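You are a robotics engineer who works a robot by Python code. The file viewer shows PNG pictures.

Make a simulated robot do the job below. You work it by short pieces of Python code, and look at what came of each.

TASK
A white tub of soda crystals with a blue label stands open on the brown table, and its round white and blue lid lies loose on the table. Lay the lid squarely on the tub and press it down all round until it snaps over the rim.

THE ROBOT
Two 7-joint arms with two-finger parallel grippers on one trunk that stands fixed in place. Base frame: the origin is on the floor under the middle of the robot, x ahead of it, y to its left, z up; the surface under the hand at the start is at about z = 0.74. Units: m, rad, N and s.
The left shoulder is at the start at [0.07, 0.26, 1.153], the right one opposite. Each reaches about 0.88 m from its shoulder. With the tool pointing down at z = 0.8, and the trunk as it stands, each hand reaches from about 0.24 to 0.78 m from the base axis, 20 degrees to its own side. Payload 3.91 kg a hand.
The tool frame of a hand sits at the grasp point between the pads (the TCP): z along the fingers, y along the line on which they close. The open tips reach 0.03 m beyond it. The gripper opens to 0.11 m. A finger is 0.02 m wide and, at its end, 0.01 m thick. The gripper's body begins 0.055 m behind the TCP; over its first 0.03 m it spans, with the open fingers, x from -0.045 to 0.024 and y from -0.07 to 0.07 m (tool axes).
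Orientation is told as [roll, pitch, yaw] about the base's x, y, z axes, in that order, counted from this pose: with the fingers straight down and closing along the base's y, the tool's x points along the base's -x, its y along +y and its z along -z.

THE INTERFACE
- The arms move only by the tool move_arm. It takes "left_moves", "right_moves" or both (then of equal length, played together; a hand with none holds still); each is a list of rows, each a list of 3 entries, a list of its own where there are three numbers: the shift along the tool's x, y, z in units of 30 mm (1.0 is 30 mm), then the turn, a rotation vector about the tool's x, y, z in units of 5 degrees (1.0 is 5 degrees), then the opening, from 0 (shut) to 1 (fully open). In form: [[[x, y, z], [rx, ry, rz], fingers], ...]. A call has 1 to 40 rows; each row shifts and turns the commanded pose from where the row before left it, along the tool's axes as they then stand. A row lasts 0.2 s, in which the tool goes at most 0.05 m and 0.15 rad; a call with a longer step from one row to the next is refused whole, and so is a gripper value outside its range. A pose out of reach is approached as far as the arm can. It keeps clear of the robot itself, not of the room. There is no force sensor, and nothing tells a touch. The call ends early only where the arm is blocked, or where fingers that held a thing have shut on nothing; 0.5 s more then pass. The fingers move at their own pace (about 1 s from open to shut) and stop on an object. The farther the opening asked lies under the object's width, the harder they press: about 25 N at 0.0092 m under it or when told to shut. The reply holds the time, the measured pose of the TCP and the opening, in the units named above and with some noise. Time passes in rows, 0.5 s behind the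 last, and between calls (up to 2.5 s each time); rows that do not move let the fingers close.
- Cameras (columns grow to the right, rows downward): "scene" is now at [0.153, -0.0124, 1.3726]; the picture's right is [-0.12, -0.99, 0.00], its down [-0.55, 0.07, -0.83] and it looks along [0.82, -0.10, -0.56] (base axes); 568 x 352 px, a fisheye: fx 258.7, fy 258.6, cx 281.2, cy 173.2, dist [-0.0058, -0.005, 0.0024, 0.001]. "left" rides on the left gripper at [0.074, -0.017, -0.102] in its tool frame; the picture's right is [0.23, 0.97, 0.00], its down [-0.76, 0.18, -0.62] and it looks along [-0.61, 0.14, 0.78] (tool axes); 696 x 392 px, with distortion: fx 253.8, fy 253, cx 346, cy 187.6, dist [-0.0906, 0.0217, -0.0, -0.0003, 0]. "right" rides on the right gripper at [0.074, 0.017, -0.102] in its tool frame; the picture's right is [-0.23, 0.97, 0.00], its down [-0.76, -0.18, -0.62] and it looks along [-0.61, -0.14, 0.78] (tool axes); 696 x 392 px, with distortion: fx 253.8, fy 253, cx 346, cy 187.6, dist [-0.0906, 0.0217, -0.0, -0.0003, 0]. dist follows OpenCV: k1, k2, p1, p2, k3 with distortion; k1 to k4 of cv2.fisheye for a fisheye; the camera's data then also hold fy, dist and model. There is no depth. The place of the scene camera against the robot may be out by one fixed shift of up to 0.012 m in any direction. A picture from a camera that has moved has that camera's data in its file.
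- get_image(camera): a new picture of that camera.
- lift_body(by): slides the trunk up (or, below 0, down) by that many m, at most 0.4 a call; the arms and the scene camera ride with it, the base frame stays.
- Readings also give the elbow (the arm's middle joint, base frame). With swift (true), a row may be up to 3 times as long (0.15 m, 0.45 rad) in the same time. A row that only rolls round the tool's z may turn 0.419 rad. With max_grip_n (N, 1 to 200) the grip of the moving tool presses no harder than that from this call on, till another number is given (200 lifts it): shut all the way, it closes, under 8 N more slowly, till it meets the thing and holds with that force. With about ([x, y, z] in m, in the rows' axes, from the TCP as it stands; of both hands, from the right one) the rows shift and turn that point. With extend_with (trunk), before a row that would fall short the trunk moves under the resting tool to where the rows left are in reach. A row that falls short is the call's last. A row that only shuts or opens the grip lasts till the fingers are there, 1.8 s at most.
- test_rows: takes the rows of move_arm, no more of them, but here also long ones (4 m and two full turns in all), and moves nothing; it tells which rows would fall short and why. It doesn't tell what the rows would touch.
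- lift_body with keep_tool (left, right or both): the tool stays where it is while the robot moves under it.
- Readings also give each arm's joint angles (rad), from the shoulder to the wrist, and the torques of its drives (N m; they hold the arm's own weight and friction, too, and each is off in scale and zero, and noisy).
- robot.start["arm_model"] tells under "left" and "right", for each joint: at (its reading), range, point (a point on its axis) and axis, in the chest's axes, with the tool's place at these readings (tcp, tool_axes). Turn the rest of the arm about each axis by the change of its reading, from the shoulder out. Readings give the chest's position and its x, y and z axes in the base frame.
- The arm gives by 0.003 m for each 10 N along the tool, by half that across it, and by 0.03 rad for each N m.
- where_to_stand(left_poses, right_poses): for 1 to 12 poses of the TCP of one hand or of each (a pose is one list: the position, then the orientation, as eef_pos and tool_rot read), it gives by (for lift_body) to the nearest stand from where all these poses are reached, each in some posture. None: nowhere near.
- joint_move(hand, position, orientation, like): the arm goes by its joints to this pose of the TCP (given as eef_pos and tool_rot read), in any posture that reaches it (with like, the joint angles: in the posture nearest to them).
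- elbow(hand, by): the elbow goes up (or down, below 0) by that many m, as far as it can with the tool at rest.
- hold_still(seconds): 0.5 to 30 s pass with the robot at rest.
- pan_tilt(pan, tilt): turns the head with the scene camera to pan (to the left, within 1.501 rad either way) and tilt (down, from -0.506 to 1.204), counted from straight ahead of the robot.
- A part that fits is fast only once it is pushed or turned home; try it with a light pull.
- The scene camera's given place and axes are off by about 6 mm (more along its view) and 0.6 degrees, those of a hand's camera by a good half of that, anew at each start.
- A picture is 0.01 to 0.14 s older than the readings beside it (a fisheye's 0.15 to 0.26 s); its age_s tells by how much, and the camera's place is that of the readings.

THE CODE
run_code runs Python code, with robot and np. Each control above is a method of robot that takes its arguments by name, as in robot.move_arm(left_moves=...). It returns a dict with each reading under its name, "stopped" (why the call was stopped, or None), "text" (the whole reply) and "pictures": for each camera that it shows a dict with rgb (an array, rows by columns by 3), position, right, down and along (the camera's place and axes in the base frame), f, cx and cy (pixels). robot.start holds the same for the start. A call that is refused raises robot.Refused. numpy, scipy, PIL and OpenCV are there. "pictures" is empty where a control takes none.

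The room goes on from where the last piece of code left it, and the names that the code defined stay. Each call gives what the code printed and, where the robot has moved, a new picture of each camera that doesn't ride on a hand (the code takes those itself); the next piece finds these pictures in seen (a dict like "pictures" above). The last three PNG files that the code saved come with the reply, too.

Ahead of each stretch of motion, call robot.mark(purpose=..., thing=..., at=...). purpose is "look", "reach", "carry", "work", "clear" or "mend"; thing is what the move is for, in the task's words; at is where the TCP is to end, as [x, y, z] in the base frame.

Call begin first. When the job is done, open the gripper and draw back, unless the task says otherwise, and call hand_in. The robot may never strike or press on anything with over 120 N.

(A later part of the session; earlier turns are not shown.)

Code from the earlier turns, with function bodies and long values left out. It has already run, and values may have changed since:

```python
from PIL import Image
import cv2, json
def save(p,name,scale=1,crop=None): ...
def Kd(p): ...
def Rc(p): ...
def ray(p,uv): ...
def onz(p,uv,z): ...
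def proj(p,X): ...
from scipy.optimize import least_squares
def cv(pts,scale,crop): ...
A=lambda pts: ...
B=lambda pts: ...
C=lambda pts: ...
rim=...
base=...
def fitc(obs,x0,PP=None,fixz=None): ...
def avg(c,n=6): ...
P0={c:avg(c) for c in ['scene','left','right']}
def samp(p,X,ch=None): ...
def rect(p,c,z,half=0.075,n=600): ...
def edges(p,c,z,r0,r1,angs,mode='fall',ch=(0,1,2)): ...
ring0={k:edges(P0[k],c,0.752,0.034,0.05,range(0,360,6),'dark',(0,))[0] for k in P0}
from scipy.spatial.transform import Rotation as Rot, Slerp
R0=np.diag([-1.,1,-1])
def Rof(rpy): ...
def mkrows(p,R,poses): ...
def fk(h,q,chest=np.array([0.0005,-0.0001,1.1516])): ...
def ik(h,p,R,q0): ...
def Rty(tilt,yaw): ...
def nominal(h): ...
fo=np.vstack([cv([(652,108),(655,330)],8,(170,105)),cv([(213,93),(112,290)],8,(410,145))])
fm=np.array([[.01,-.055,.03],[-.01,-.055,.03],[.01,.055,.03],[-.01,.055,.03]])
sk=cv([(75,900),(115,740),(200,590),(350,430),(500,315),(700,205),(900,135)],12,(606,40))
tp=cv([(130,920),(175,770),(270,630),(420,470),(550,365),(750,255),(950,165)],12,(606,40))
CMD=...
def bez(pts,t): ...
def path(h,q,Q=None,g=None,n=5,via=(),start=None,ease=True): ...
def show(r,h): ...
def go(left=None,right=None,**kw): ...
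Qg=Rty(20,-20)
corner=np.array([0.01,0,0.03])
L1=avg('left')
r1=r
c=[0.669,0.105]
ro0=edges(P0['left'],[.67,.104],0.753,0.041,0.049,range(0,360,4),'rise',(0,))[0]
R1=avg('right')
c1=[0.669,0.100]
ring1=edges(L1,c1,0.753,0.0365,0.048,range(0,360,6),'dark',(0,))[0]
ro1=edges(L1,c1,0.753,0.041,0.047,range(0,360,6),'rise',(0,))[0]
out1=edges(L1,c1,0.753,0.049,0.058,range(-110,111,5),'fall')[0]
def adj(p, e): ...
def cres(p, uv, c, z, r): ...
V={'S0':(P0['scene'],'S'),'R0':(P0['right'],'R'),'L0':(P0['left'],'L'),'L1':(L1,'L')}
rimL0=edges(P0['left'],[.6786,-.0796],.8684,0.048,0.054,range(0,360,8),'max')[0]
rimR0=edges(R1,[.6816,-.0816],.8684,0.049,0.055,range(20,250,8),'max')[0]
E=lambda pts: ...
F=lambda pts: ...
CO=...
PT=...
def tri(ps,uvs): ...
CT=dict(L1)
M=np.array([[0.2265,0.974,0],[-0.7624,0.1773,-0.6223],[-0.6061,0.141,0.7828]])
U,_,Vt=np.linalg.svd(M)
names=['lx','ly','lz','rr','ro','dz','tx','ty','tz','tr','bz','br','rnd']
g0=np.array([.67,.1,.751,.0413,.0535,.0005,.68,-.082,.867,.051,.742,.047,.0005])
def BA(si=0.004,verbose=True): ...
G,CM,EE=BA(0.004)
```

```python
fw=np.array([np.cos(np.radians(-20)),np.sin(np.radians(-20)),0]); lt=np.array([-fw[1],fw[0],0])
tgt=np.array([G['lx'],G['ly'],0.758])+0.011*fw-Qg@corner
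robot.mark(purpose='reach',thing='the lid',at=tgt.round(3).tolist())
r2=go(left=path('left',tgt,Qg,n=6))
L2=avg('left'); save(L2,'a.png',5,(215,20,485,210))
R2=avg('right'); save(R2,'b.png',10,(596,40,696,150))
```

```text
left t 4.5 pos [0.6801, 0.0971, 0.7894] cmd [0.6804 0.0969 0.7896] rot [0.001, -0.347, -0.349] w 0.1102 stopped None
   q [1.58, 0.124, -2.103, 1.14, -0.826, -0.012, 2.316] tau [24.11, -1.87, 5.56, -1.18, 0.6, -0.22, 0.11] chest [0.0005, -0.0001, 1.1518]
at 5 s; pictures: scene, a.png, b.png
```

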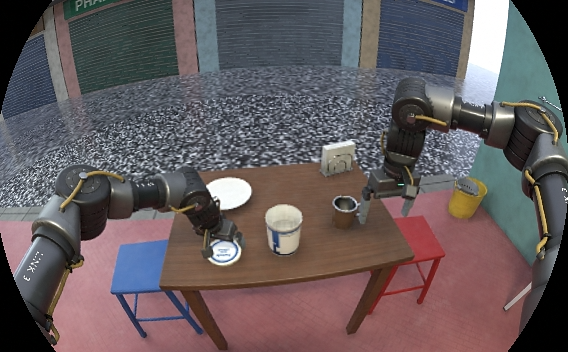

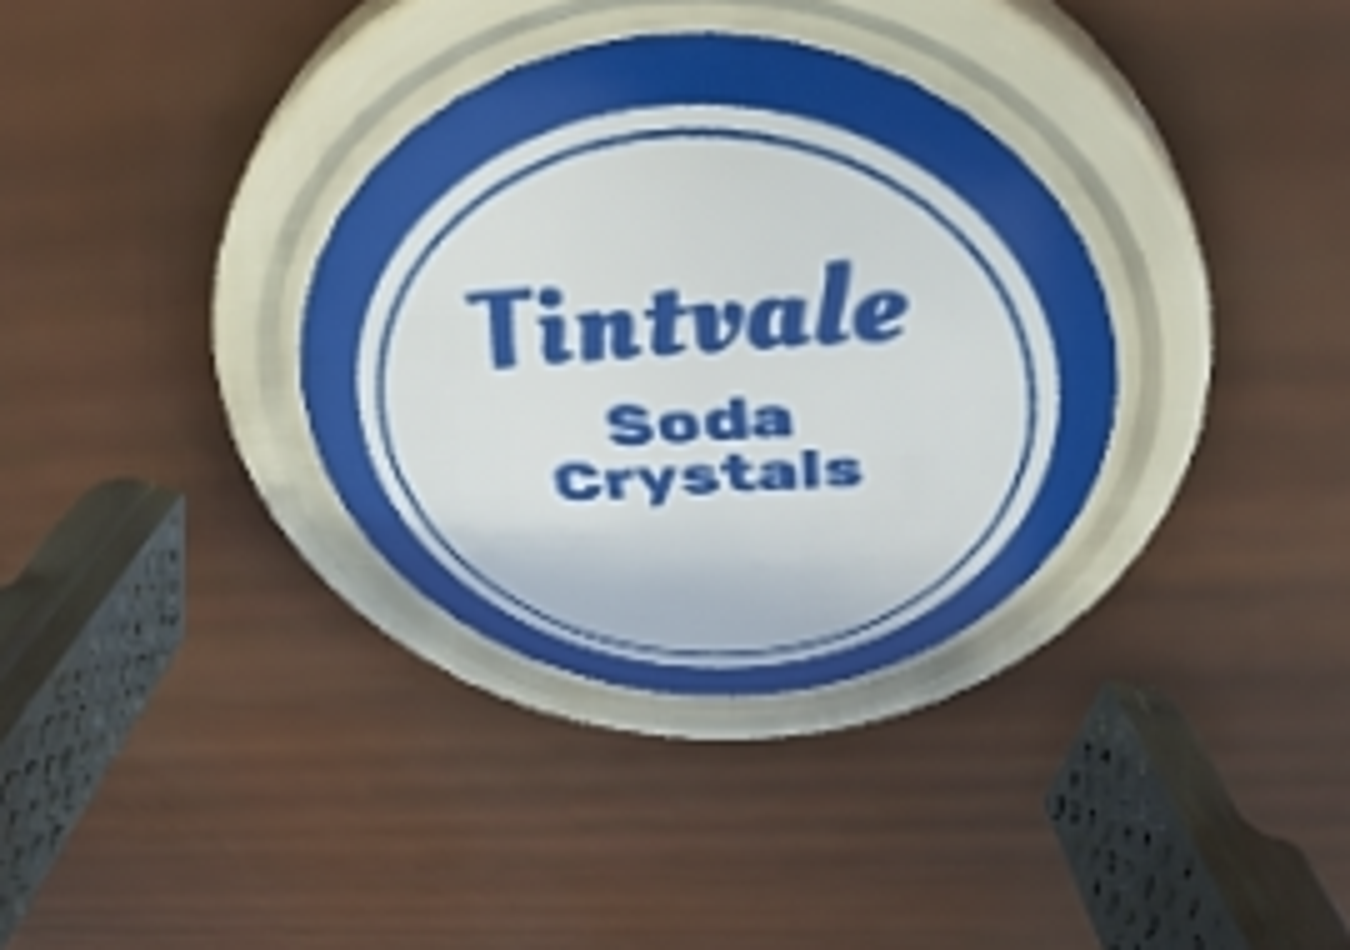

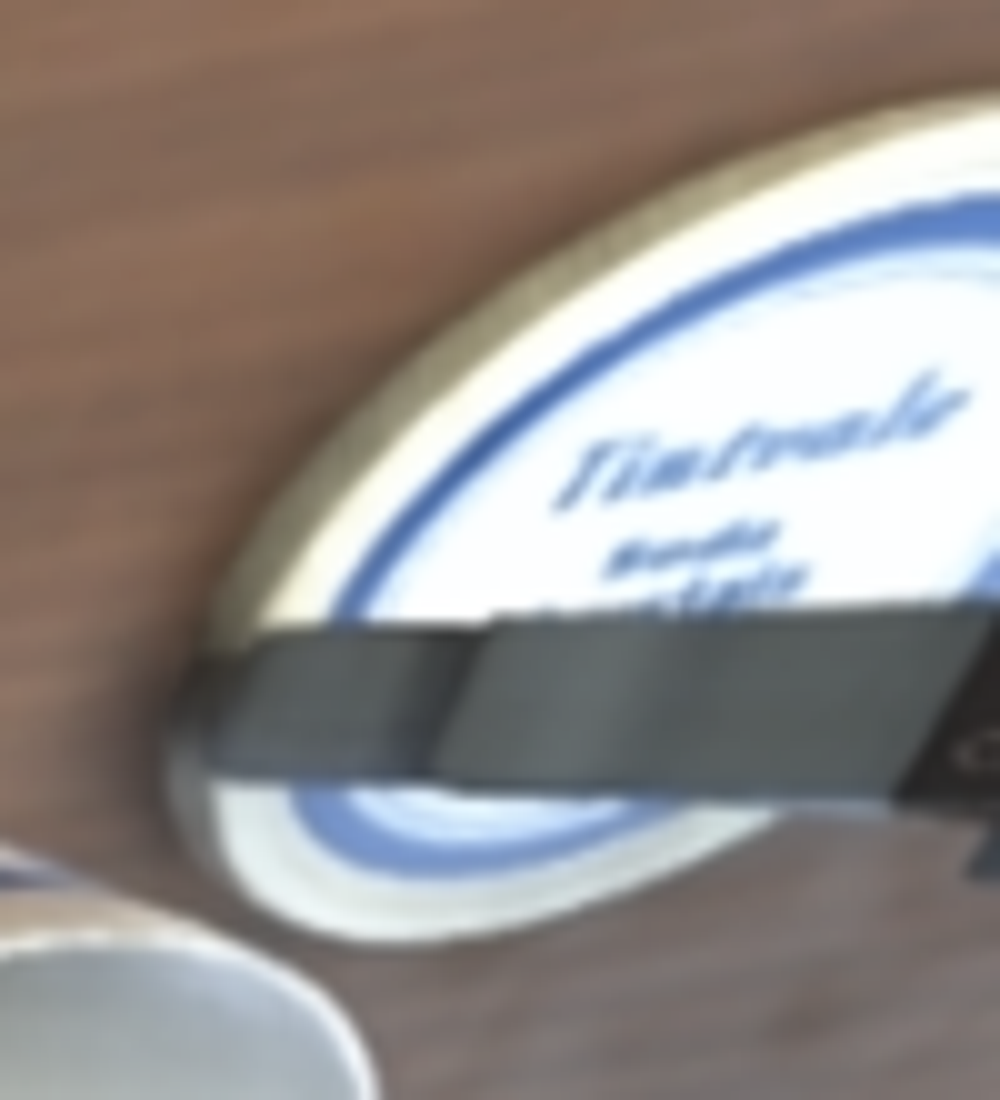

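```python
L2a=adj(L2,EE['L']); cl=[G['lx'],G['ly']]
ring2=edges(L2a,cl,G['lz'],0.038,0.047,range(0,360,6),'dark',(0,))[0]
out2=edges(L2a,cl,G['lz'],0.051,0.058,range(-125,86,5),'fall')[0]
V['L2']=(L2,'L'); CO+=[('L2','ring',ring2[::2],.4),('L2','out',out2[::2],.4)]
G,CM,EE=BA(0.003)
def tool_of(cam):
    ct=adj(CT,EE['L']); Rt=Rc(cam).T@Rc(ct); return cam['position']-Rt@ct['position'],Rt
tp_,Rt=tool_of(CM['L2']); print('tool',tp_,Rot.from_matrix(Rt@R0).as_euler('xyz'))
lc=np.array([G['lx'],G['ly'],G['lz']])
for f_ in fm: d=tp_+Rt@f_-lc; print('corner fw,lt,z',round(d@fw,4),round(d@lt,4),round(d[2],4))
for z in [0.734,0.736,0.738,0.740]:
    print(z,np.linalg.norm(onz(CM['R0'],sk,z)[:,:2]-lc[:2],axis=1).round(4))
print(np.linalg.norm(onz(CM['R0'],tp,lc[2])[:,:2]-lc[:2],axis=1).round(4))
def circ(c,z,r,n=120):
    a=np.linspace(0,2*np.pi,n); return np.c_[c[0]+r*np.cos(a),c[1]+r*np.sin(a),np.full(n,z)]
def over(p,cam,name,scale,crop,sets):
    im=np.array(Image.fromarray(p['rgb']).crop(crop).resize(((crop[2]-crop[0])*scale,(crop[3]-crop[1])*scale),Image.BICUBIC))
    for X,col in sets:
        for u in (proj(cam,X)-crop[:2]+.5)*scale-.5:
            if np.abs(u).max()<5000: cv2.circle(im,tuple(int(round(k)) for k in u),1,col,-1)
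    Image.fromarray(im).save(name)
fing=lambda tp_,Rt,w:np.array([tp_+Rt@np.array([x,y,z]) for x in(-.01,.01) for y in(-w/2,-w/2-.01,w/2,w/2+.01) for z in np.linspace(0.01,.03,8)])
over(R2,CM['R0'],'b.png',10,(596,40,696,150),[(circ(lc,lc[2],G['ro']),(255,0,0)),(circ(lc,lc[2]-.009,G['ro']),(0,255,0)),(fing(tp_,Rt,.11),(255,255,0))])
over(L2,CM['L2'],'a.png',5,(215,0,485,210),[(circ(lc,lc[2]+G['dz'],G['ro']),(255,0,0)),(circ(lc,lc[2]-.009,G['ro']),(0,255,0)),(fing(tp_,Rt,.11),(255,255,0))])
save(L2,'c.png',4,(0,60,260,330))
```

```text
cost 71.11346040293253 362
{'lx': (0.6713, 0.0007), 'ly': (0.0998, 0.0006), 'lz': (0.746, 0.001), 'rr': (0.0422, 0.0002), 'ro': (0.0547, 0.0002), 'dz': (0.0004, 0.0002), 'tx': (0.6804, 0.0008), 'ty': (-0.0872, 0.0009), 'tz': (0.8632, 0.0008), 'tr': (0.0509, 0.0003), 'bz': (0.7431, 0.0014), 'br': (0.0467, 0.0007), 'rnd': (0.0007, 0.0003)}
L [ 0.0001 -0.0001 -0.0009  0.0027  0.0007  0.0026 -0.0009 -0.0004 -0.0009]
R [-0.0008 -0.0005  0.0044 -0.0001 -0.0083 -0.0048  0.0008  0.0005  0.0011]
S [ 0.0034  0.0022  0.0094 -0.0029  0.0032  0.0079  0.0008 -0.001  -0.0013]
[-0.0003  0.0003 -0.0001 -0.0009 -0.0033 -0.0008 -0.0002 -0.0002  0.0001
  0.0028  0.0001  0.0002  0.0011 -0.0001 -0.0002 -0.0004  0.0027  0.0045]
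tool [0.68054121 0.09516167 0.7887442 ] [ 0.00686474 -0.34816748 -0.35025399]
corner fw,lt,z 0.0112 -0.056 0.0108
corner fw,lt,z 0.03 -0.056 0.0176
corner fw,lt,z 0.0111 0.054 0.0115
corner fw,lt,z 0.0299 0.054 0.0183
0.734 [0.0515 0.0508 0.0516 0.0521 0.0527 0.0533 0.054 ]
0.736 [0.0529 0.0529 0.0539 0.0543 0.0546 0.0548 0.0548]
0.738 [0.0544 0.0549 0.0562 0.0566 0.0566 0.0563 0.0557]
0.74 [0.056  0.0571 0.0585 0.0588 0.0586 0.0579 0.0568]
[0.0544 0.0543 0.0536 0.054  0.0545 0.0538 0.055 ]
at 5 s; pictures: b.png, a.png, c.png
```

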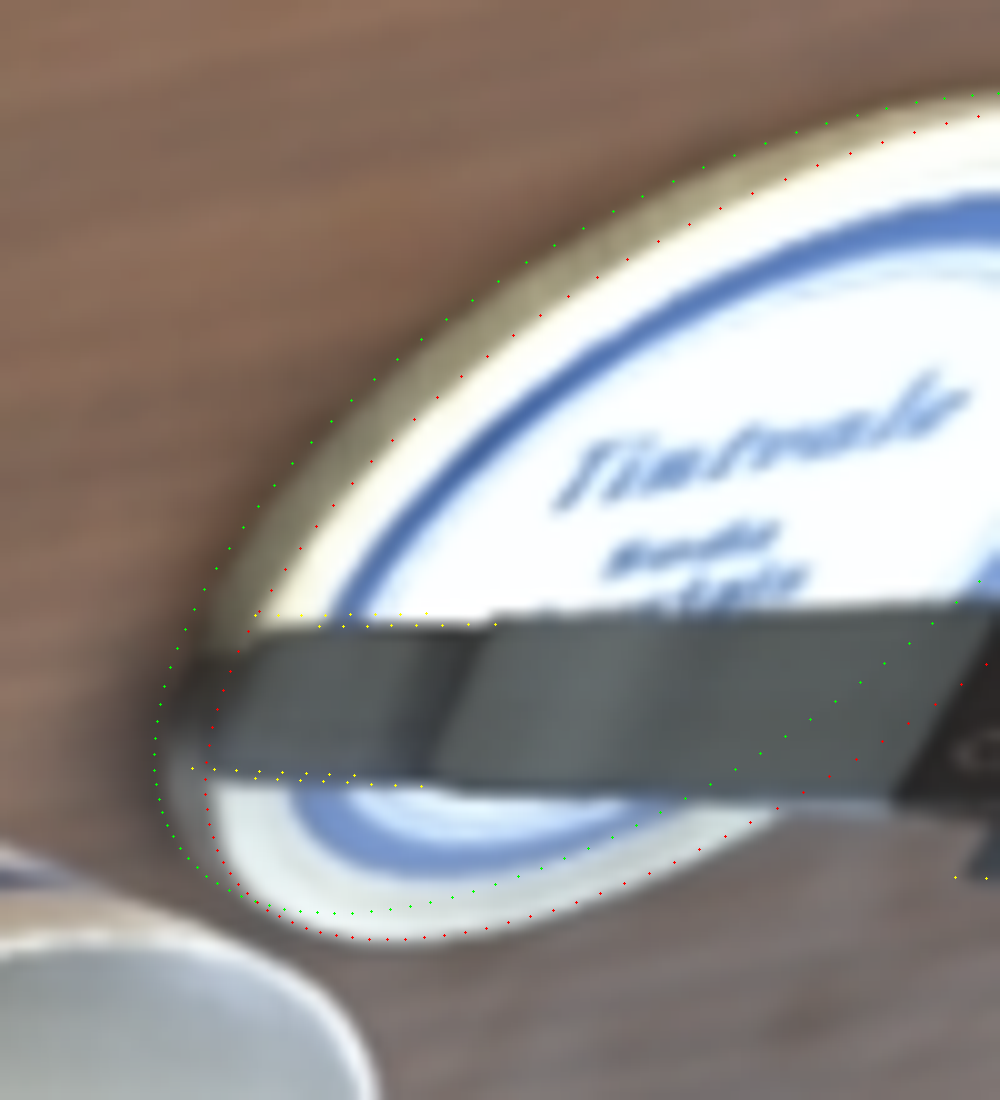

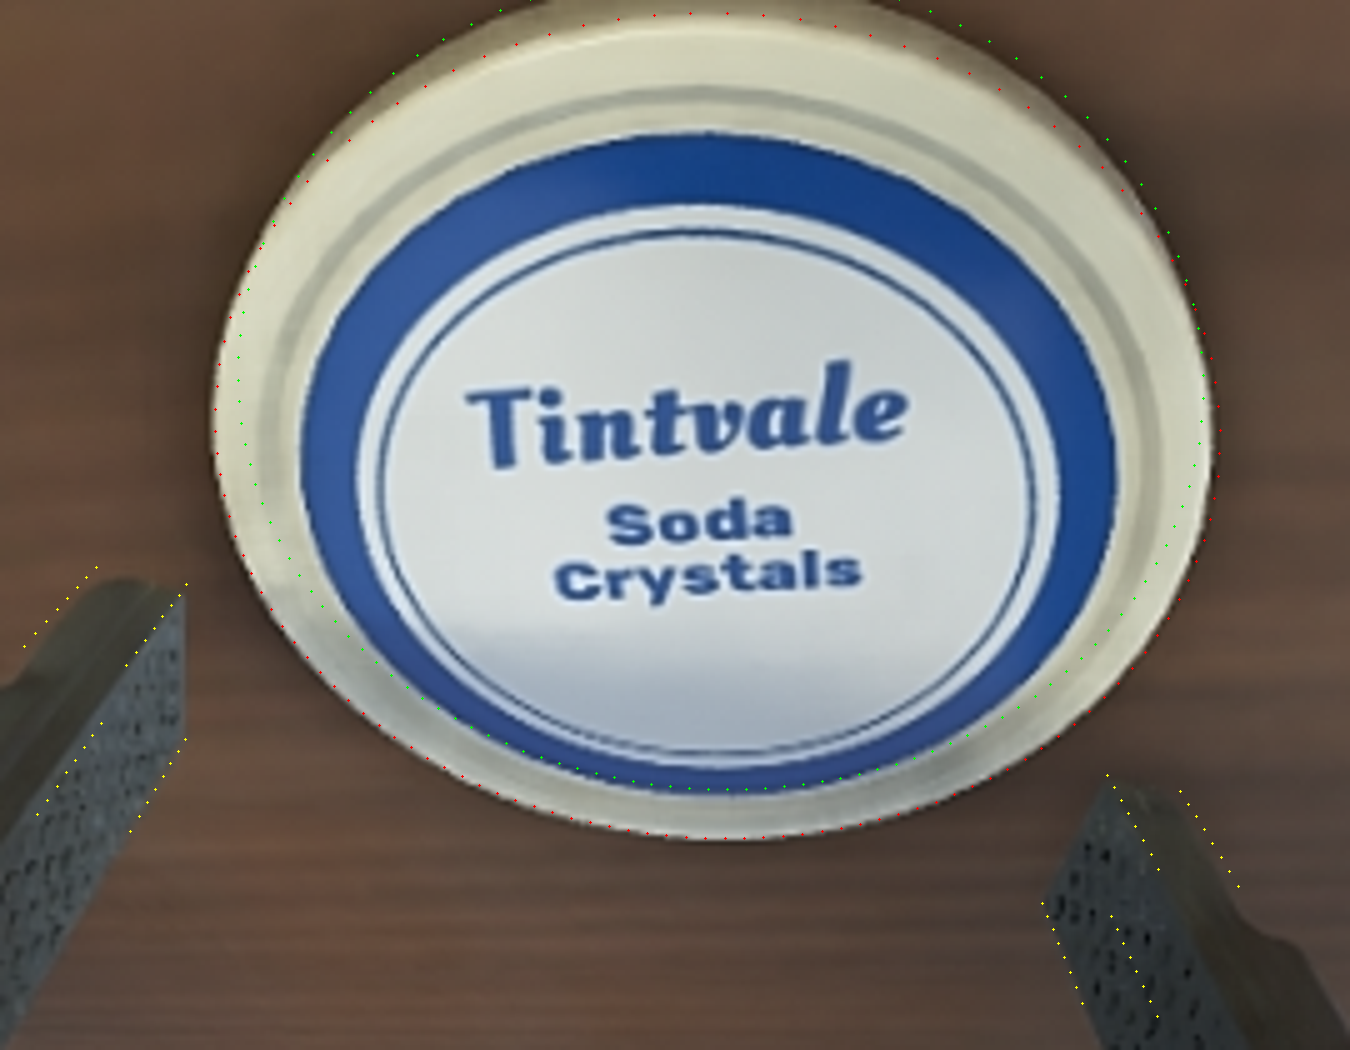

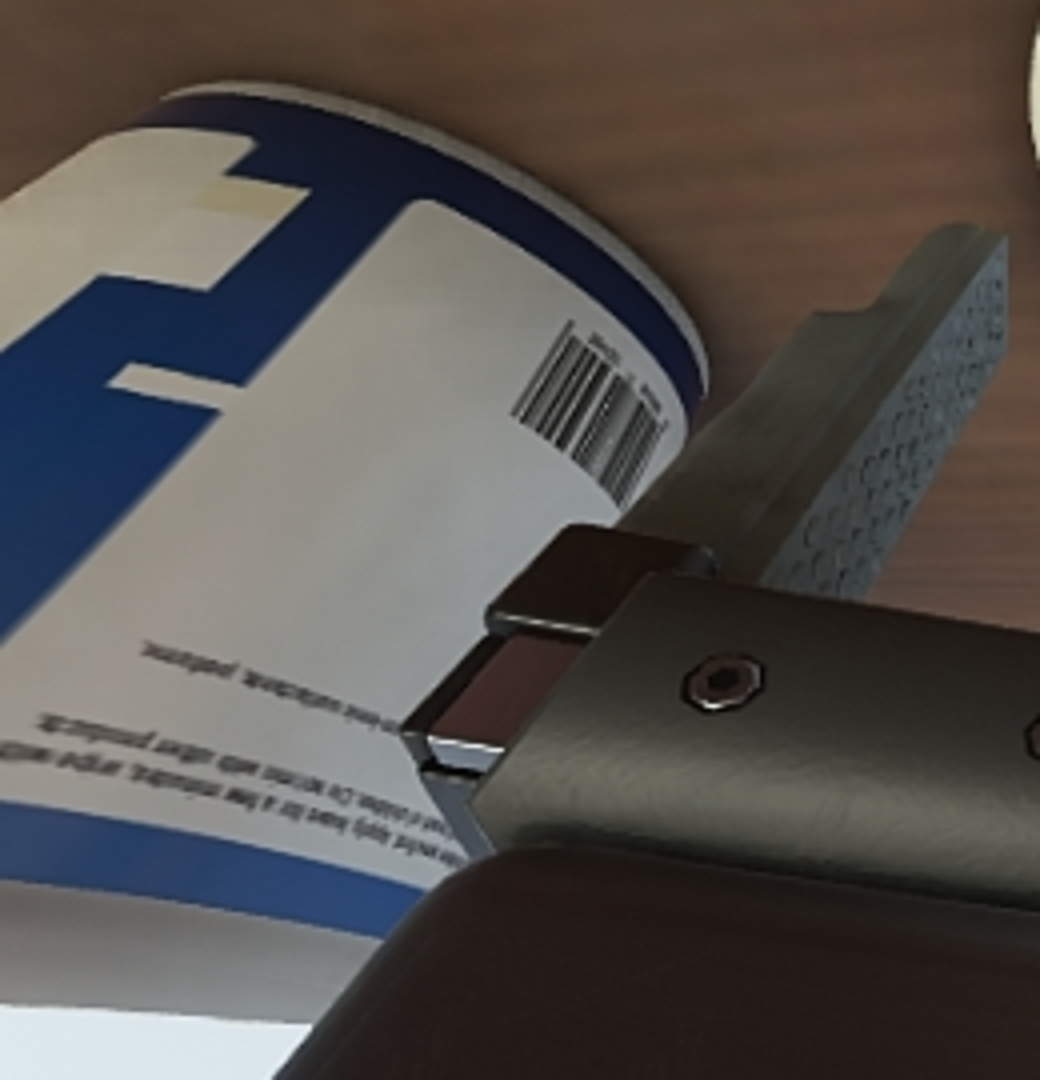

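```python
def ringmid(cam,c,z,rr,angs=range(0,360,10)):
    a,aa=edges(cam,c,z,rr,rr+.006,angs,'rise',(0,)); b,ab=edges(cam,c,z,rr-.0047,rr+.001,angs,'fall',(0,))
    cm_=np.intersect1d(aa,ab); a=a[np.isin(aa,cm_)]; b=b[np.isin(ab,cm_)]
    return proj(cam,(onz(cam,a,z)+onz(cam,b,z))/2)
cl=[G['lx'],G['ly']]
for k in ['L1','L2']:
    uv=ringmid(CM[k],cl,G['lz'],G['rr']); print(k,len(uv),fitc({'a':uv},[*cl,0,.04],{'a':CM[k]},G['lz']))
    print(((np.linalg.norm(onz(CM[k],uv,G['lz'])[:,:2]-cl,axis=1))*1000).round(1))
    CO=[o for o in CO if o[:2]!=(k,'ring')]+[(k,'ring',uv,.4)]
    uv,aa=edges(CM[k],cl,G['lz'],0.051,0.058,range(-140,101,10),'fall')
    print(((np.linalg.norm(onz(CM[k],uv,G['lz'])[:,:2]-cl,axis=1))*1000).round(1))
    CO=[o for o in CO if o[:2]!=(k,'out')]+[(k,'out',uv[1:-1],.4)]
H=lambda pts: cv(pts,4,(0,60))
for j,u in [(0,(109,383)),(1,(309,189)),(2,(207,289)),(4,(100,274))]: PT[j]['L2']=H([u])
CO+=[('L2','base',H([(180,90),(250,80),(350,98),(450,136),(550,194),(650,277),(708,370)]),.5)]
G,CM,EE=BA(0.003)
tp_,Rt=tool_of(CM['L2']); print('tool',tp_,Rot.from_matrix(Rt@R0).as_euler('xyz'))
lc=np.array([G['lx'],G['ly'],G['lz']])
for f_ in fm: d=tp_+Rt@f_-lc; print('corner fw,lt,z',round(d@fw,4),round(d@lt,4),round(d[2],4))
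over(L2,CM['L2'],'a.png',5,(215,0,485,210),[(circ(lc,lc[2]+G['dz'],G['ro']),(255,0,0)),(circ(lc,lc[2]-.009,G['ro']),(0,255,0)),(fing(tp_,Rt,.11),(255,255,0))])
```

```text
L1 36 (array([0.6713, 0.0998, 0.746 , 0.0421]), np.float64(8e-05))
[42.2 42.1 42.1 42.1 42.2 42.1 42.1 42.2 42.2 42.3 42.2 42.2 42.1 42.1
 42.1 42.1 41.9 42.1 42.2 42.1 42.1 42.1 42.2 42.1 42.2 42.1 42.2 42.3
 42.2 42.3 42.2 42.1 42.1 42.1 41.9 41.9]
[55.  54.7 54.7 54.7 54.8 55.  55.  55.  55.1 55.3 55.1 55.  55.1 54.9
 55.3 54.8 55.1 54.9 55.1 54.8 54.7 54.8 54.8 54.7 54.6]
L2 36 (array([0.6712, 0.0993, 0.746 , 0.042 ]), np.float64(6e-05))
[41.9 41.8 41.7 41.8 41.7 41.6 41.6 41.6 41.5 41.6 41.5 41.5 41.6 41.7
 41.7 41.8 41.9 42.  42.2 42.2 42.3 42.4 42.5 42.5 42.6 42.6 42.5 42.6
 42.4 42.4 42.4 42.3 42.3 42.1 42.2 41.9]
[55.3 54.9 55.  55.1 55.  55.3 55.4 55.5 55.4 55.3 55.6 55.4 55.6 55.1
 55.6 55.5 54.9 55.3 54.6 54.7 54.5 54.3 54.  54.1 53.9]
cost 57.52302959659373 391
{'lx': (0.6715, 0.0007), 'ly': (0.0998, 0.0006), 'lz': (0.7456, 0.001), 'rr': (0.0422, 0.0002), 'ro': (0.0547, 0.0002), 'dz': (0.0007, 0.0002), 'tx': (0.6808, 0.0009), 'ty': (-0.0874, 0.001), 'tz': (0.8631, 0.0008), 'tr': (0.0509, 0.0003), 'bz': (0.7403, 0.001), 'br': (0.0456, 0.0004), 'rnd': (0.0007, 0.0003)}
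L [ 0.0003  0.0001 -0.001   0.0038 -0.0006  0.0016 -0.0001 -0.0018 -0.0013]
R [-0.0014  0.      0.0037 -0.0005 -0.0089 -0.0057  0.0008  0.0018  0.0013]
S [ 0.0031  0.0019  0.0085 -0.0031  0.0038  0.0077  0.0008 -0.0013 -0.0013]
[-0.0003  0.0003 -0.0001 -0.0012 -0.0023 -0.0007 -0.0002 -0.0004  0.0002
  0.0019  0.0008  0.0003  0.0021  0.     -0.0004  0.0001  0.0006  0.0011]
tool [0.68050145 0.09591257 0.78884417] [ 0.0025968  -0.34861271 -0.34880549]
corner fw,lt,z 0.0107 -0.0555 0.0115
corner fw,lt,z 0.0295 -0.0555 0.0184
corner fw,lt,z 0.0105 0.0545 0.0118
corner fw,lt,z 0.0293 0.0545 0.0186
at 5 s; pictures: a.png
```

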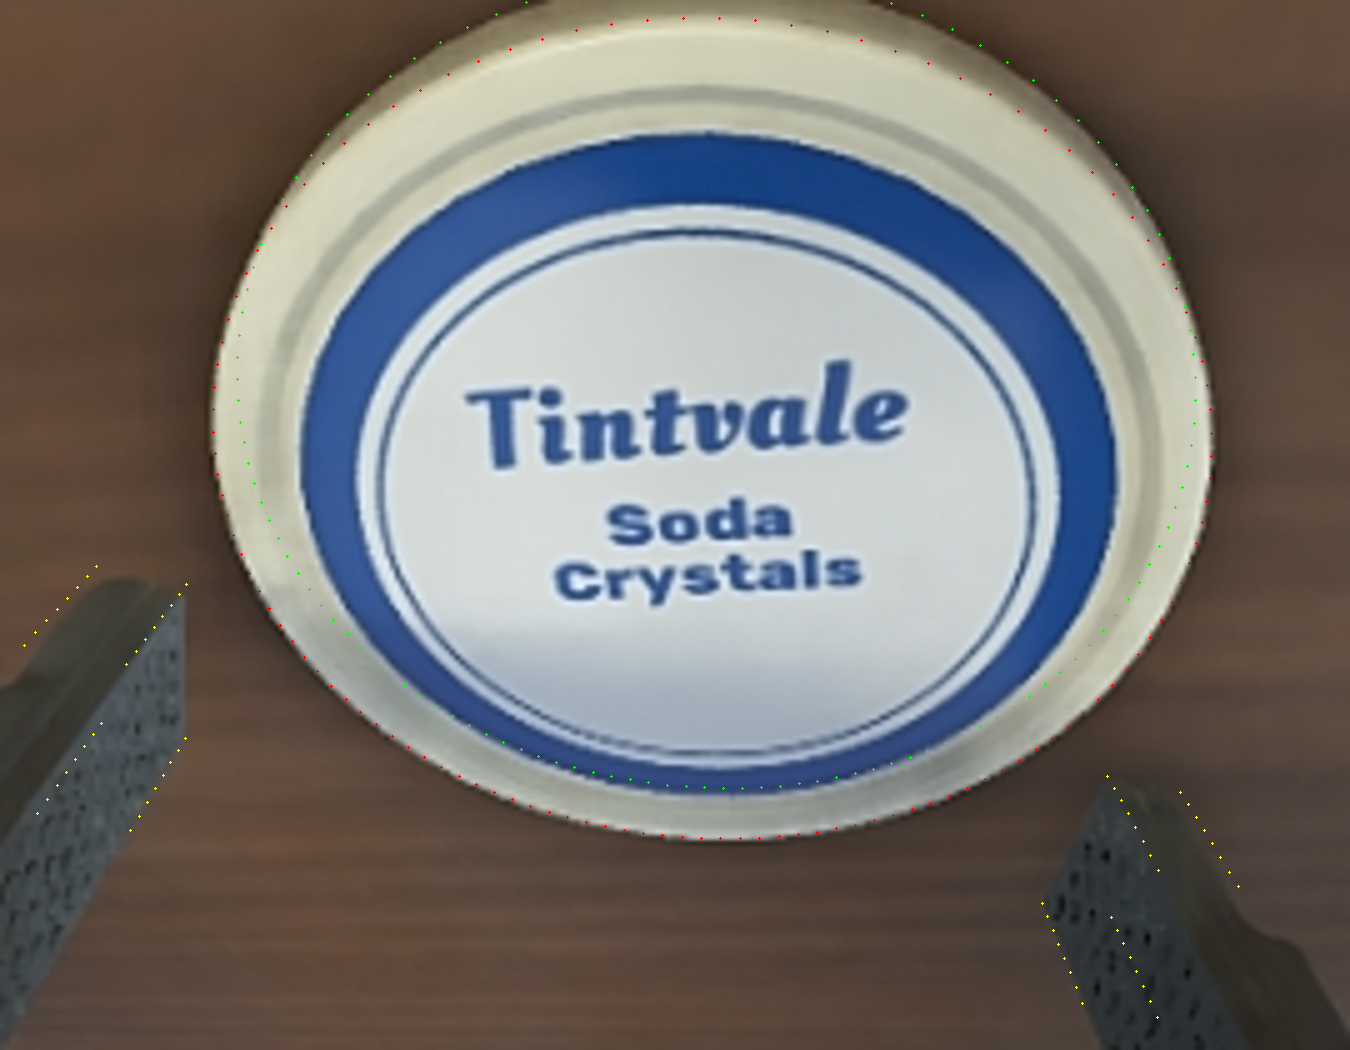

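```python
p0=CMD['left'][0].copy(); up=np.array([0,0,1.])
b=p0+0.0005*lt
ps=[(b+f_*fw-d_*up,Qg,1) for f_,d_ in [(.001,.003),(.002,.008),(.003,.013),(.002,.0168),(-.001,.018),(-.005,.018),(-.009,.018),(-.012,.018),(-.0135,.018)]]
robot.mark(purpose='reach',thing='the lid',at=ps[-1][0].round(3).tolist())
r3=go(left=ps)
L3=avg('left'); save(L3,'a.png',5,(215,20,485,210))
R3=avg('right'); save(R3,'b.png',10,(596,40,696,150))
def lid_in_tool(img,Rn,c0,verbose=True):
    # camera placed on a tool at the origin with the nominal orientation Rn; free pose fit of the ring
    ct=adj(CT,EE['L']); cam=dict(ct); cam['rgb']=img['rgb'];cam['f32']=img['f32']
    cam['position']=Rn@ct['position']; cam['right'],cam['down'],cam['along']=Rc(ct)@Rn.T
    c_=np.array(c0,float)
    for it in range(3):
        uv=edges(cam,c_[:2],c_[2],0.030,0.052,range(0,360,10),'dark',(0,))[0] if it==0 else ringmid(cam,c_[:2],c_[2],G['rr'],range(0,360,5))
        r_=least_squares(lambda x:np.linalg.norm(onz(cam,uv,x[2])[:,:2]-x[:2],axis=1)-G['rr'],c_,loss='soft_l1',f_scale=.0003); c_=r_.x
    def f(x):
        n=np.array([x[3],x[4],1.]);d=ray(cam,uv);o=cam['position'];X=o+d*(((x[:3]-o)@n)/(d@n))[:,None]
        return np.linalg.norm(X-x[:3],axis=1)-G['rr']
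    r5=least_squares(f,np.r_[c_,0,0],loss='soft_l1',f_scale=.0003,x_scale=[1,1,1,20,20],gtol=1e-15,xtol=1e-12)
    if verbose: print('level fit',c_.round(4),np.std(r_.fun).round(5),len(uv),'free fit',r5.x.round(4),np.std(r5.fun).round(5))
    return c_,r5.x
Rn=Rty(20,0); print('corner',Rn@corner)
lid_in_tool(L2,Rn,Rn@corner+[-.0107,0,-.0115]); c3=lid_in_tool(L3,Rn,Rn@corner+[.002,0,.0064])
```

```text
left t 6.6 pos [0.6681, 0.1006, 0.7708] cmd [0.6679 0.102  0.7716] rot [0.003, -0.349, -0.349] w 0.1102 stopped None
   q [1.562, 0.148, -2.126, 1.197, -0.792, -0.058, 2.34] tau [24.4, -1.18, 5.88, -0.62, 0.39, -0.31, 0.1] chest [0.0001, -0.0004, 1.1542]
corner [ 0.00086368  0.         -0.03161098]
level fit [-0.0097  0.0004 -0.0433] 8e-05 72 free fit [-0.0098  0.0005 -0.0432  0.0008  0.0048] 5e-05
level fit [-0.0083 -0.0007 -0.0186] 0.00126 71 free fit [-0.006  -0.0003 -0.0222 -0.0664 -0.0028] 0.00098
at 7 s; pictures: scene, a.png, b.png
```

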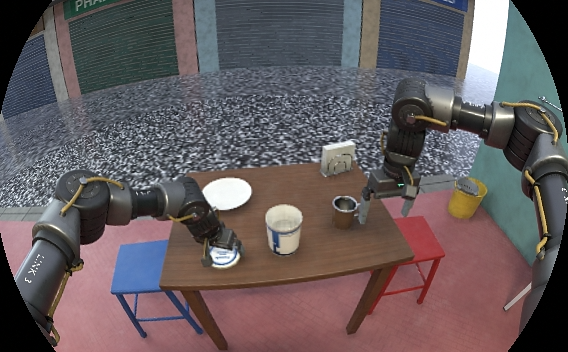

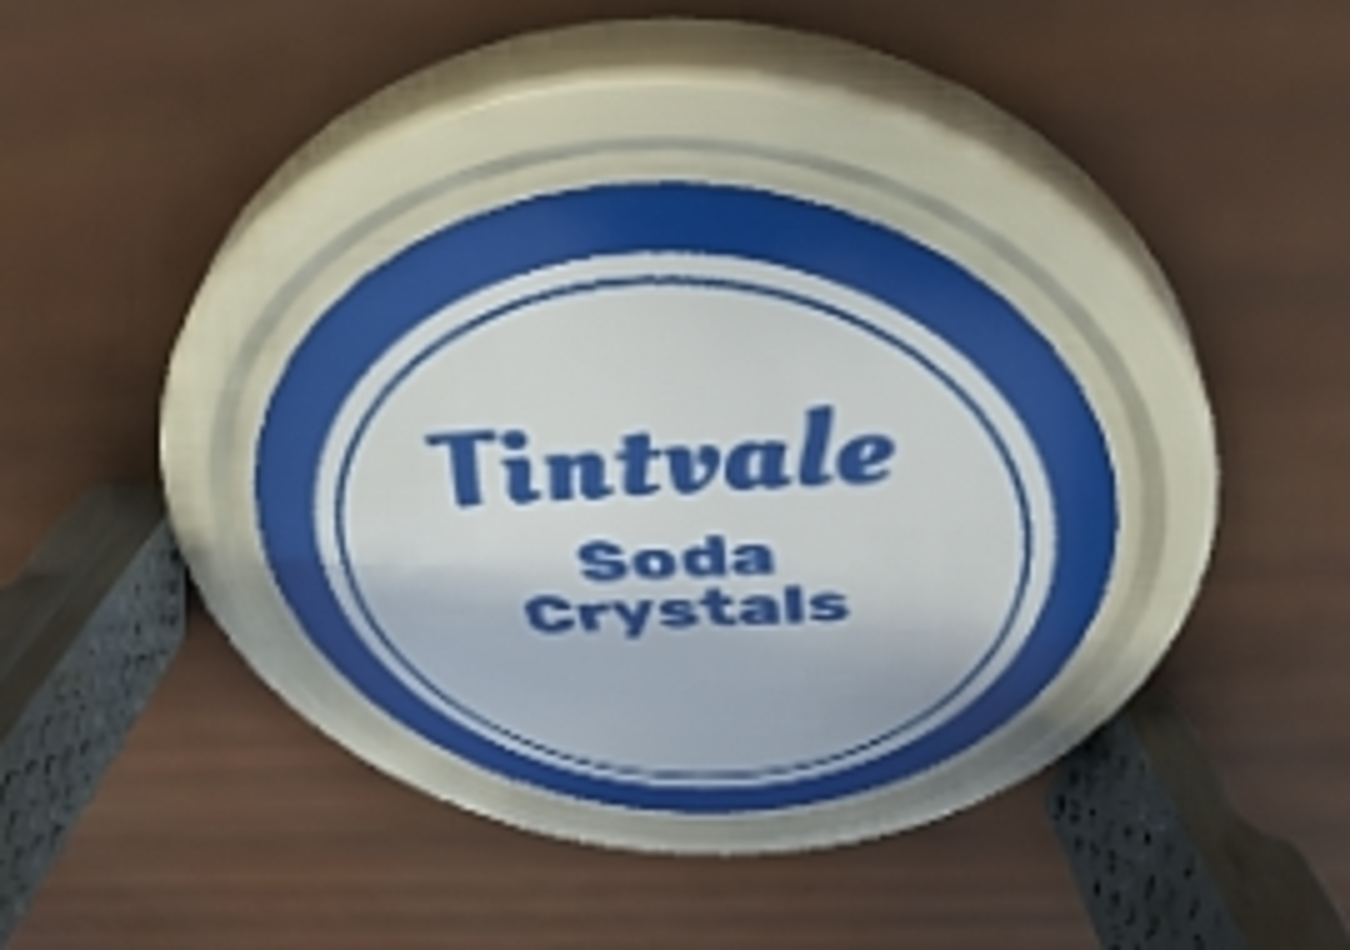

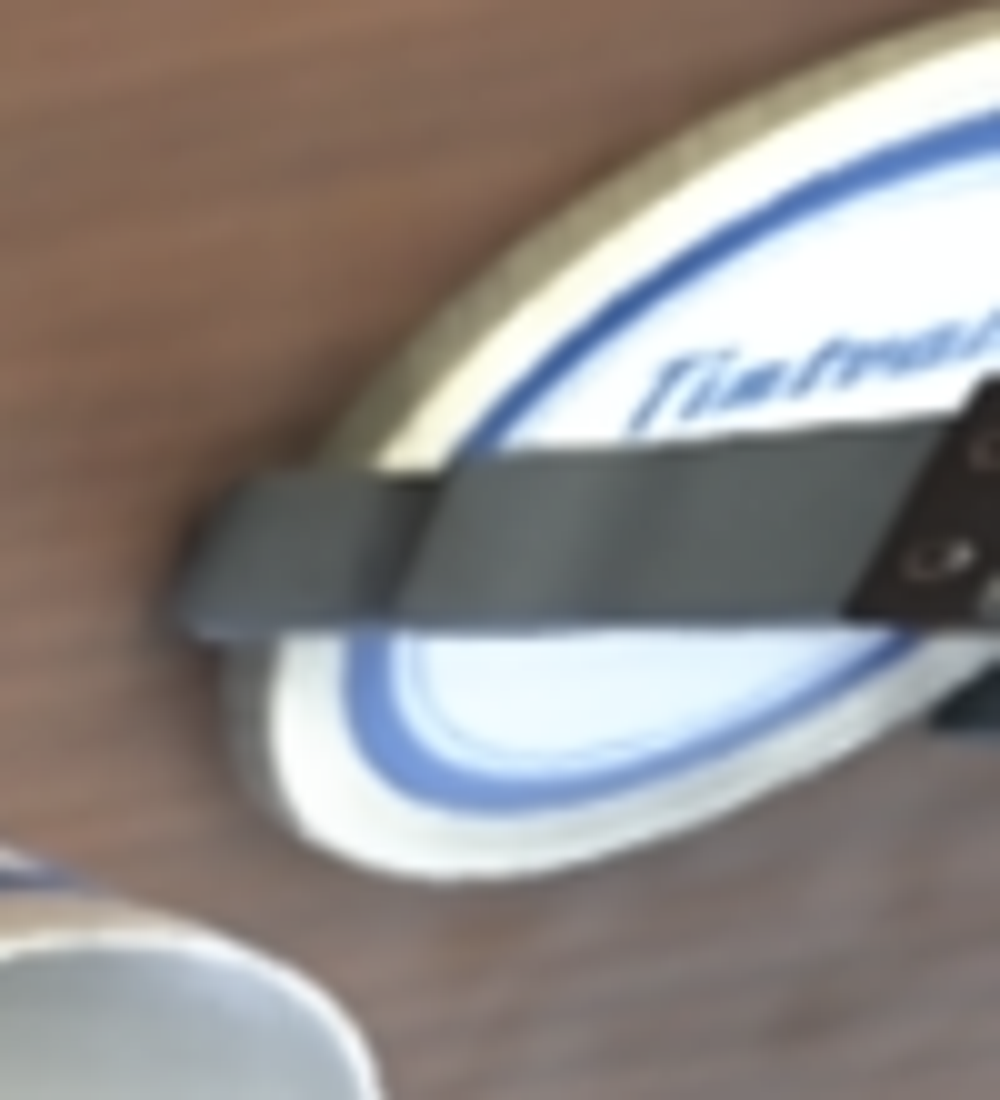

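```python
c3=lid_in_tool(L3,Rn,[-.006,0,-.024])
c3=lid_in_tool(L3,Rn,c3[0])
def toolcam(img,Rn):
    ct=adj(CT,EE['L']); cam=dict(ct); cam['rgb']=img['rgb'];cam['f32']=img['f32']
    cam['position']=Rn@ct['position']; cam['right'],cam['down'],cam['along']=Rc(ct)@Rn.T
    return cam
cam=toolcam(L3,Rn); c_=c3[0]
over(L3,cam,'a.png',6,(225,10,475,200),[(circ(c_,c_[2]+G['dz'],G['ro']),(255,0,0)),(circ(c_,c_[2]-.008,G['ro']),(0,255,0)),(circ(c_,c_[2],G['rr']),(255,0,0)),(fing(np.zeros(3),Rn,.11),(255,255,0))])
print(np.array(r3['left_eef_pos'])+Qg@Rn.T@c_)
uv,aa=edges(cam,c_,c_[2]-.008,0.0525,0.060,range(135,230,5),'fall')
for dz in [.006,.007,.008,.009,.010]: print(dz,(np.linalg.norm(onz(cam,uv,c_[2]-dz)[:,:2]-c_[:2],axis=1)*1000).round(1))
uv,aa=edges(cam,c_,c_[2],0.051,0.060,range(-110,111,10),'fall')
for dz in [-.001,0,.001]: print(dz,(np.linalg.norm(onz(cam,uv,c_[2]+dz)[:,:2]-c_[:2],axis=1)*1000).round(1))
```

```text
level fit [-0.0061 -0.0002 -0.0252] 0.0001 72 free fit [-0.0061 -0.0001 -0.0252  0.0003  0.0048] 6e-05
level fit [-0.0061 -0.0002 -0.0252] 0.0001 72 free fit [-0.0061 -0.0001 -0.0252  0.0003  0.0047] 6e-05
[0.66234146 0.1025024  0.74555334]
0.006 [54.8 54.9 55.  55.  55.2 55.2 55.2 55.3 55.3 55.3 55.2 55.3 55.2 55.3
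 55.2 55.2 55.1 55.1 55.1]
0.007 [54.8 54.8 54.8 54.8 55.  54.9 54.9 54.9 54.9 54.9 54.8 54.9 54.8 54.9
 54.8 54.8 54.8 54.8 54.8]
0.008 [54.7 54.7 54.6 54.6 54.7 54.6 54.5 54.5 54.4 54.4 54.3 54.4 54.3 54.4
 54.4 54.4 54.4 54.5 54.6]
0.009 [54.7 54.6 54.5 54.3 54.4 54.2 54.1 54.1 54.  54.  53.9 54.  53.9 54.
 54.  54.1 54.1 54.2 54.3]
0.01 [54.7 54.5 54.3 54.1 54.2 53.9 53.8 53.7 53.6 53.6 53.4 53.6 53.4 53.6
 53.6 53.7 53.7 53.9 54.1]
-0.001 [54.8 55.2 55.2 55.8 56.1 56.3 56.8 57.1 57.3 57.5 58.1 57.7 57.4 57.9
 57.4 57.4 57.3 56.5 56.4 56.  56.  55.5 55.2]
0 [54.7 55.  54.8 55.2 55.3 55.3 55.7 55.8 55.9 56.  56.5 56.1 55.8 56.2
 55.9 55.9 55.9 55.3 55.3 55.  55.2 54.9 54.8]
0.001 [54.7 54.8 54.4 54.6 54.6 54.4 54.6 54.5 54.6 54.5 55.  54.5 54.2 54.6
 54.3 54.5 54.5 54.  54.3 54.1 54.5 54.3 54.5]
at 7 s; pictures: a.png
```

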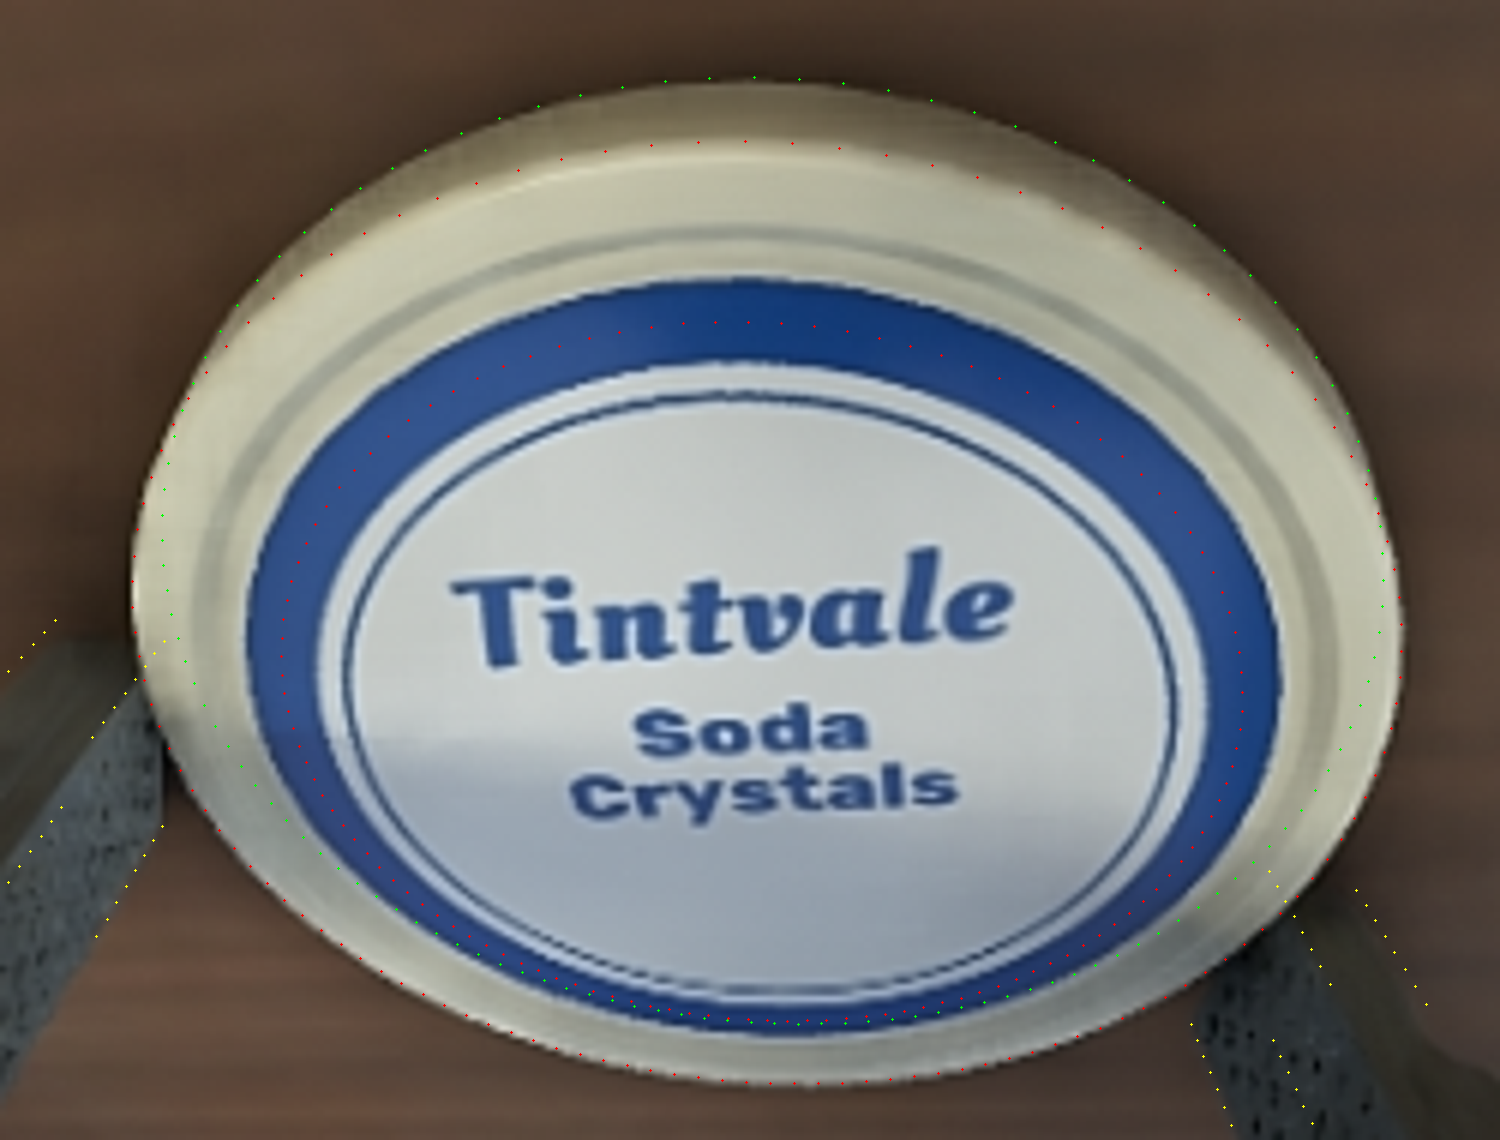

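```python
robot.mark(purpose='reach',thing='the lid',at=CMD['left'][0].round(3).tolist())
r4=go(left=[(CMD['left'][0],Qg,0.0)],max_grip_n=15)
L4=avg('left'); save(L4,'a.png',5,(215,10,485,210))
c4=lid_in_tool(L4,Rn,c3[0])
print(r4['text'])
```

```text
left t 7.7 pos [0.667, 0.1007, 0.7735] cmd [0.6679 0.102  0.7716] rot [0.004, -0.348, -0.349] w 0.109 stopped None
   q [1.562, 0.148, -2.124, 1.197, -0.794, -0.056, 2.34] tau [23.36, -1.43, 5.94, -0.51, 0.43, -0.25, 0.13] chest [0.0002, -0.0003, 1.1542]
level fit [-0.006  -0.0002 -0.0253] 0.00011 72 free fit [-0.006  -0.0001 -0.0252  0.0006  0.0051] 7e-05
clock: 7.7
left_eef_pos: [0.667, 0.1007, 0.7735]
left_tool_rot: [0.004, -0.348, -0.349]
left_gripper_width: 0.109
left_joint angles: [1.562, 0.148, -2.124, 1.197, -0.794, -0.056, 2.34]
left_joint torques: [23.36, -1.43, 5.94, -0.51, 0.43, -0.25, 0.13]
left_elbow: [0.4496, 0.29, 1.1349]
right_eef_pos: [0.5489, -0.3157, 0.9756]
right_tool_rot: [0.0, 0.002, 0.0]
right_gripper_width: 0.1098
right_joint angles: [1.936, 0.665, -1.892, 1.653, -1.459, 0.278, 2.527]
right_joint torques: [22.28, -2.9, 8.03, -2.6, 0.15, -0.03, 0.19]
right_elbow: [0.3699, -0.4731, 1.258]
left joints allow a turn about the tool's z of: [5.585, -4.014]
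trunk travel left (down, up): [-0.663, 0.277]
chest position: [0.0002, -0.0003, 1.1542]
chest axes: [[1.0, 0.0, -0.0002], [0.0, 1.0, 0.0001], [0.0002, -0.0001, 1.0]]
head pan, tilt: [-0.12, 0.592]
at 8 s; pictures: scene, a.png
```

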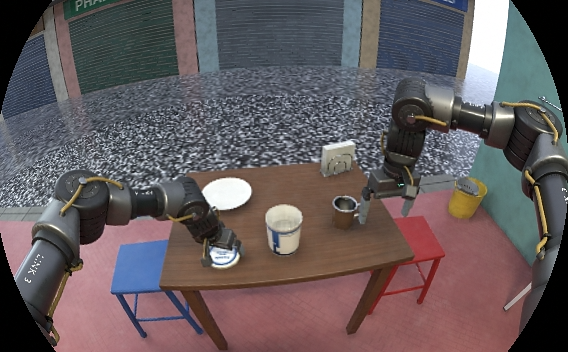

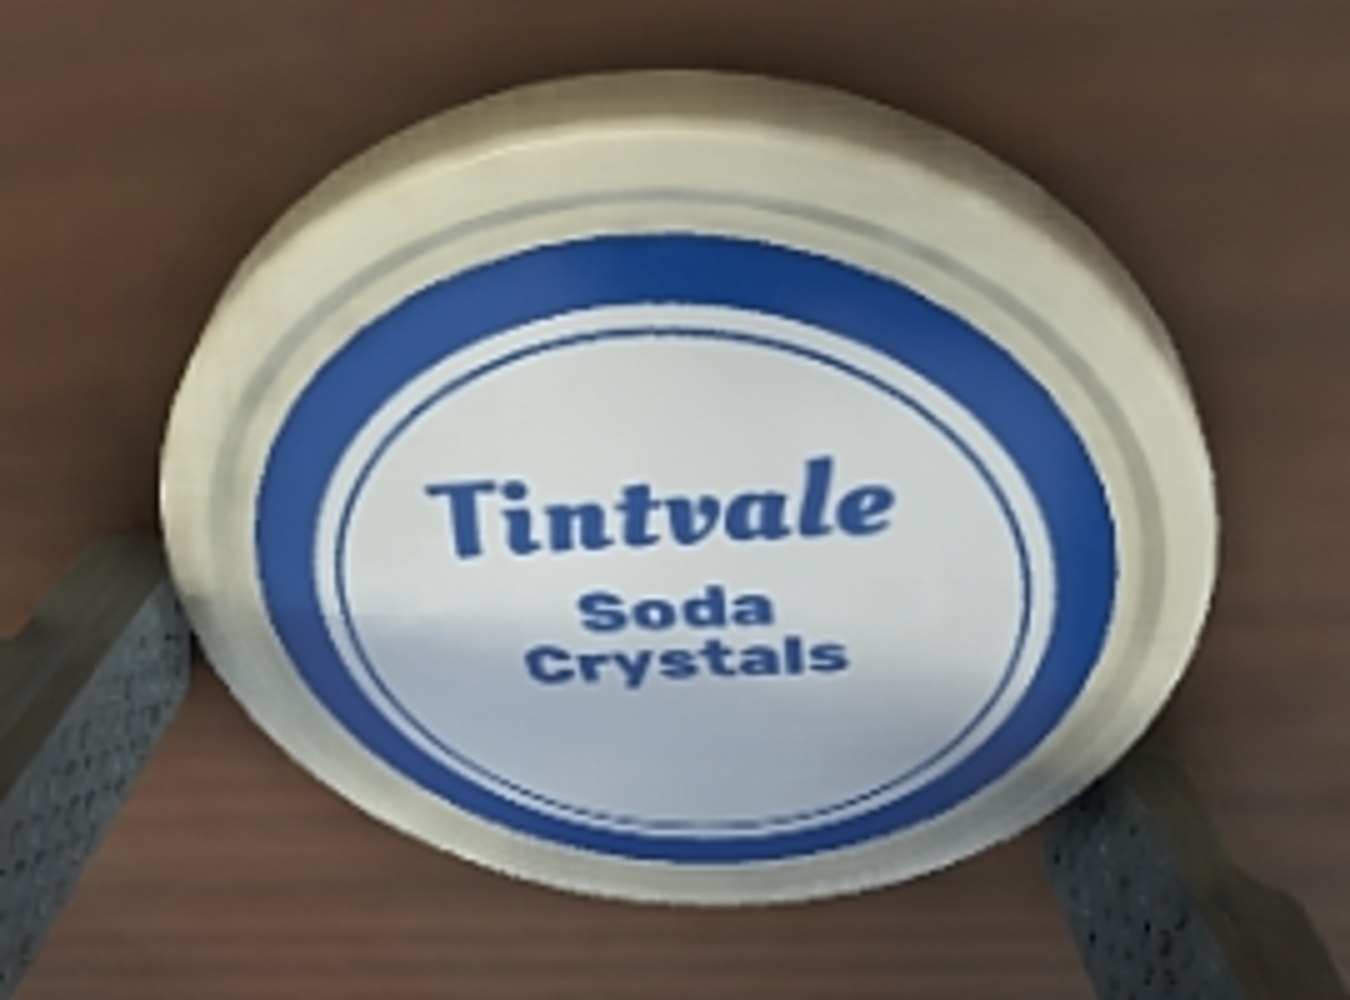

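```python
tgt=CMD['left'][0]+[0,0,.035]
robot.mark(purpose='carry',thing='the lid',at=tgt.round(3).tolist())
r5=go(left=path('left',tgt,n=4))
L5=avg('left'); save(L5,'a.png',2)
c5=lid_in_tool(L5,Rn,c3[0])
```

```text
left t 8.9 pos [0.6676, 0.1012, 0.8085] cmd [0.6679 0.102  0.8066] rot [0.004, -0.348, -0.349] w 0.109 stopped None
   q [1.621, 0.171, -2.086, 1.257, -0.853, -0.047, 2.361] tau [22.69, -1.89, 6.04, -1.4, 0.41, -0.25, 0.04] chest [0.0001, -0.0004, 1.1542]
level fit [-0.006  -0.0002 -0.0252] 0.00011 72 free fit [-0.006  -0.0001 -0.0252  0.0004  0.005 ] 7e-05
at 9 s; pictures: scene, a.png
```

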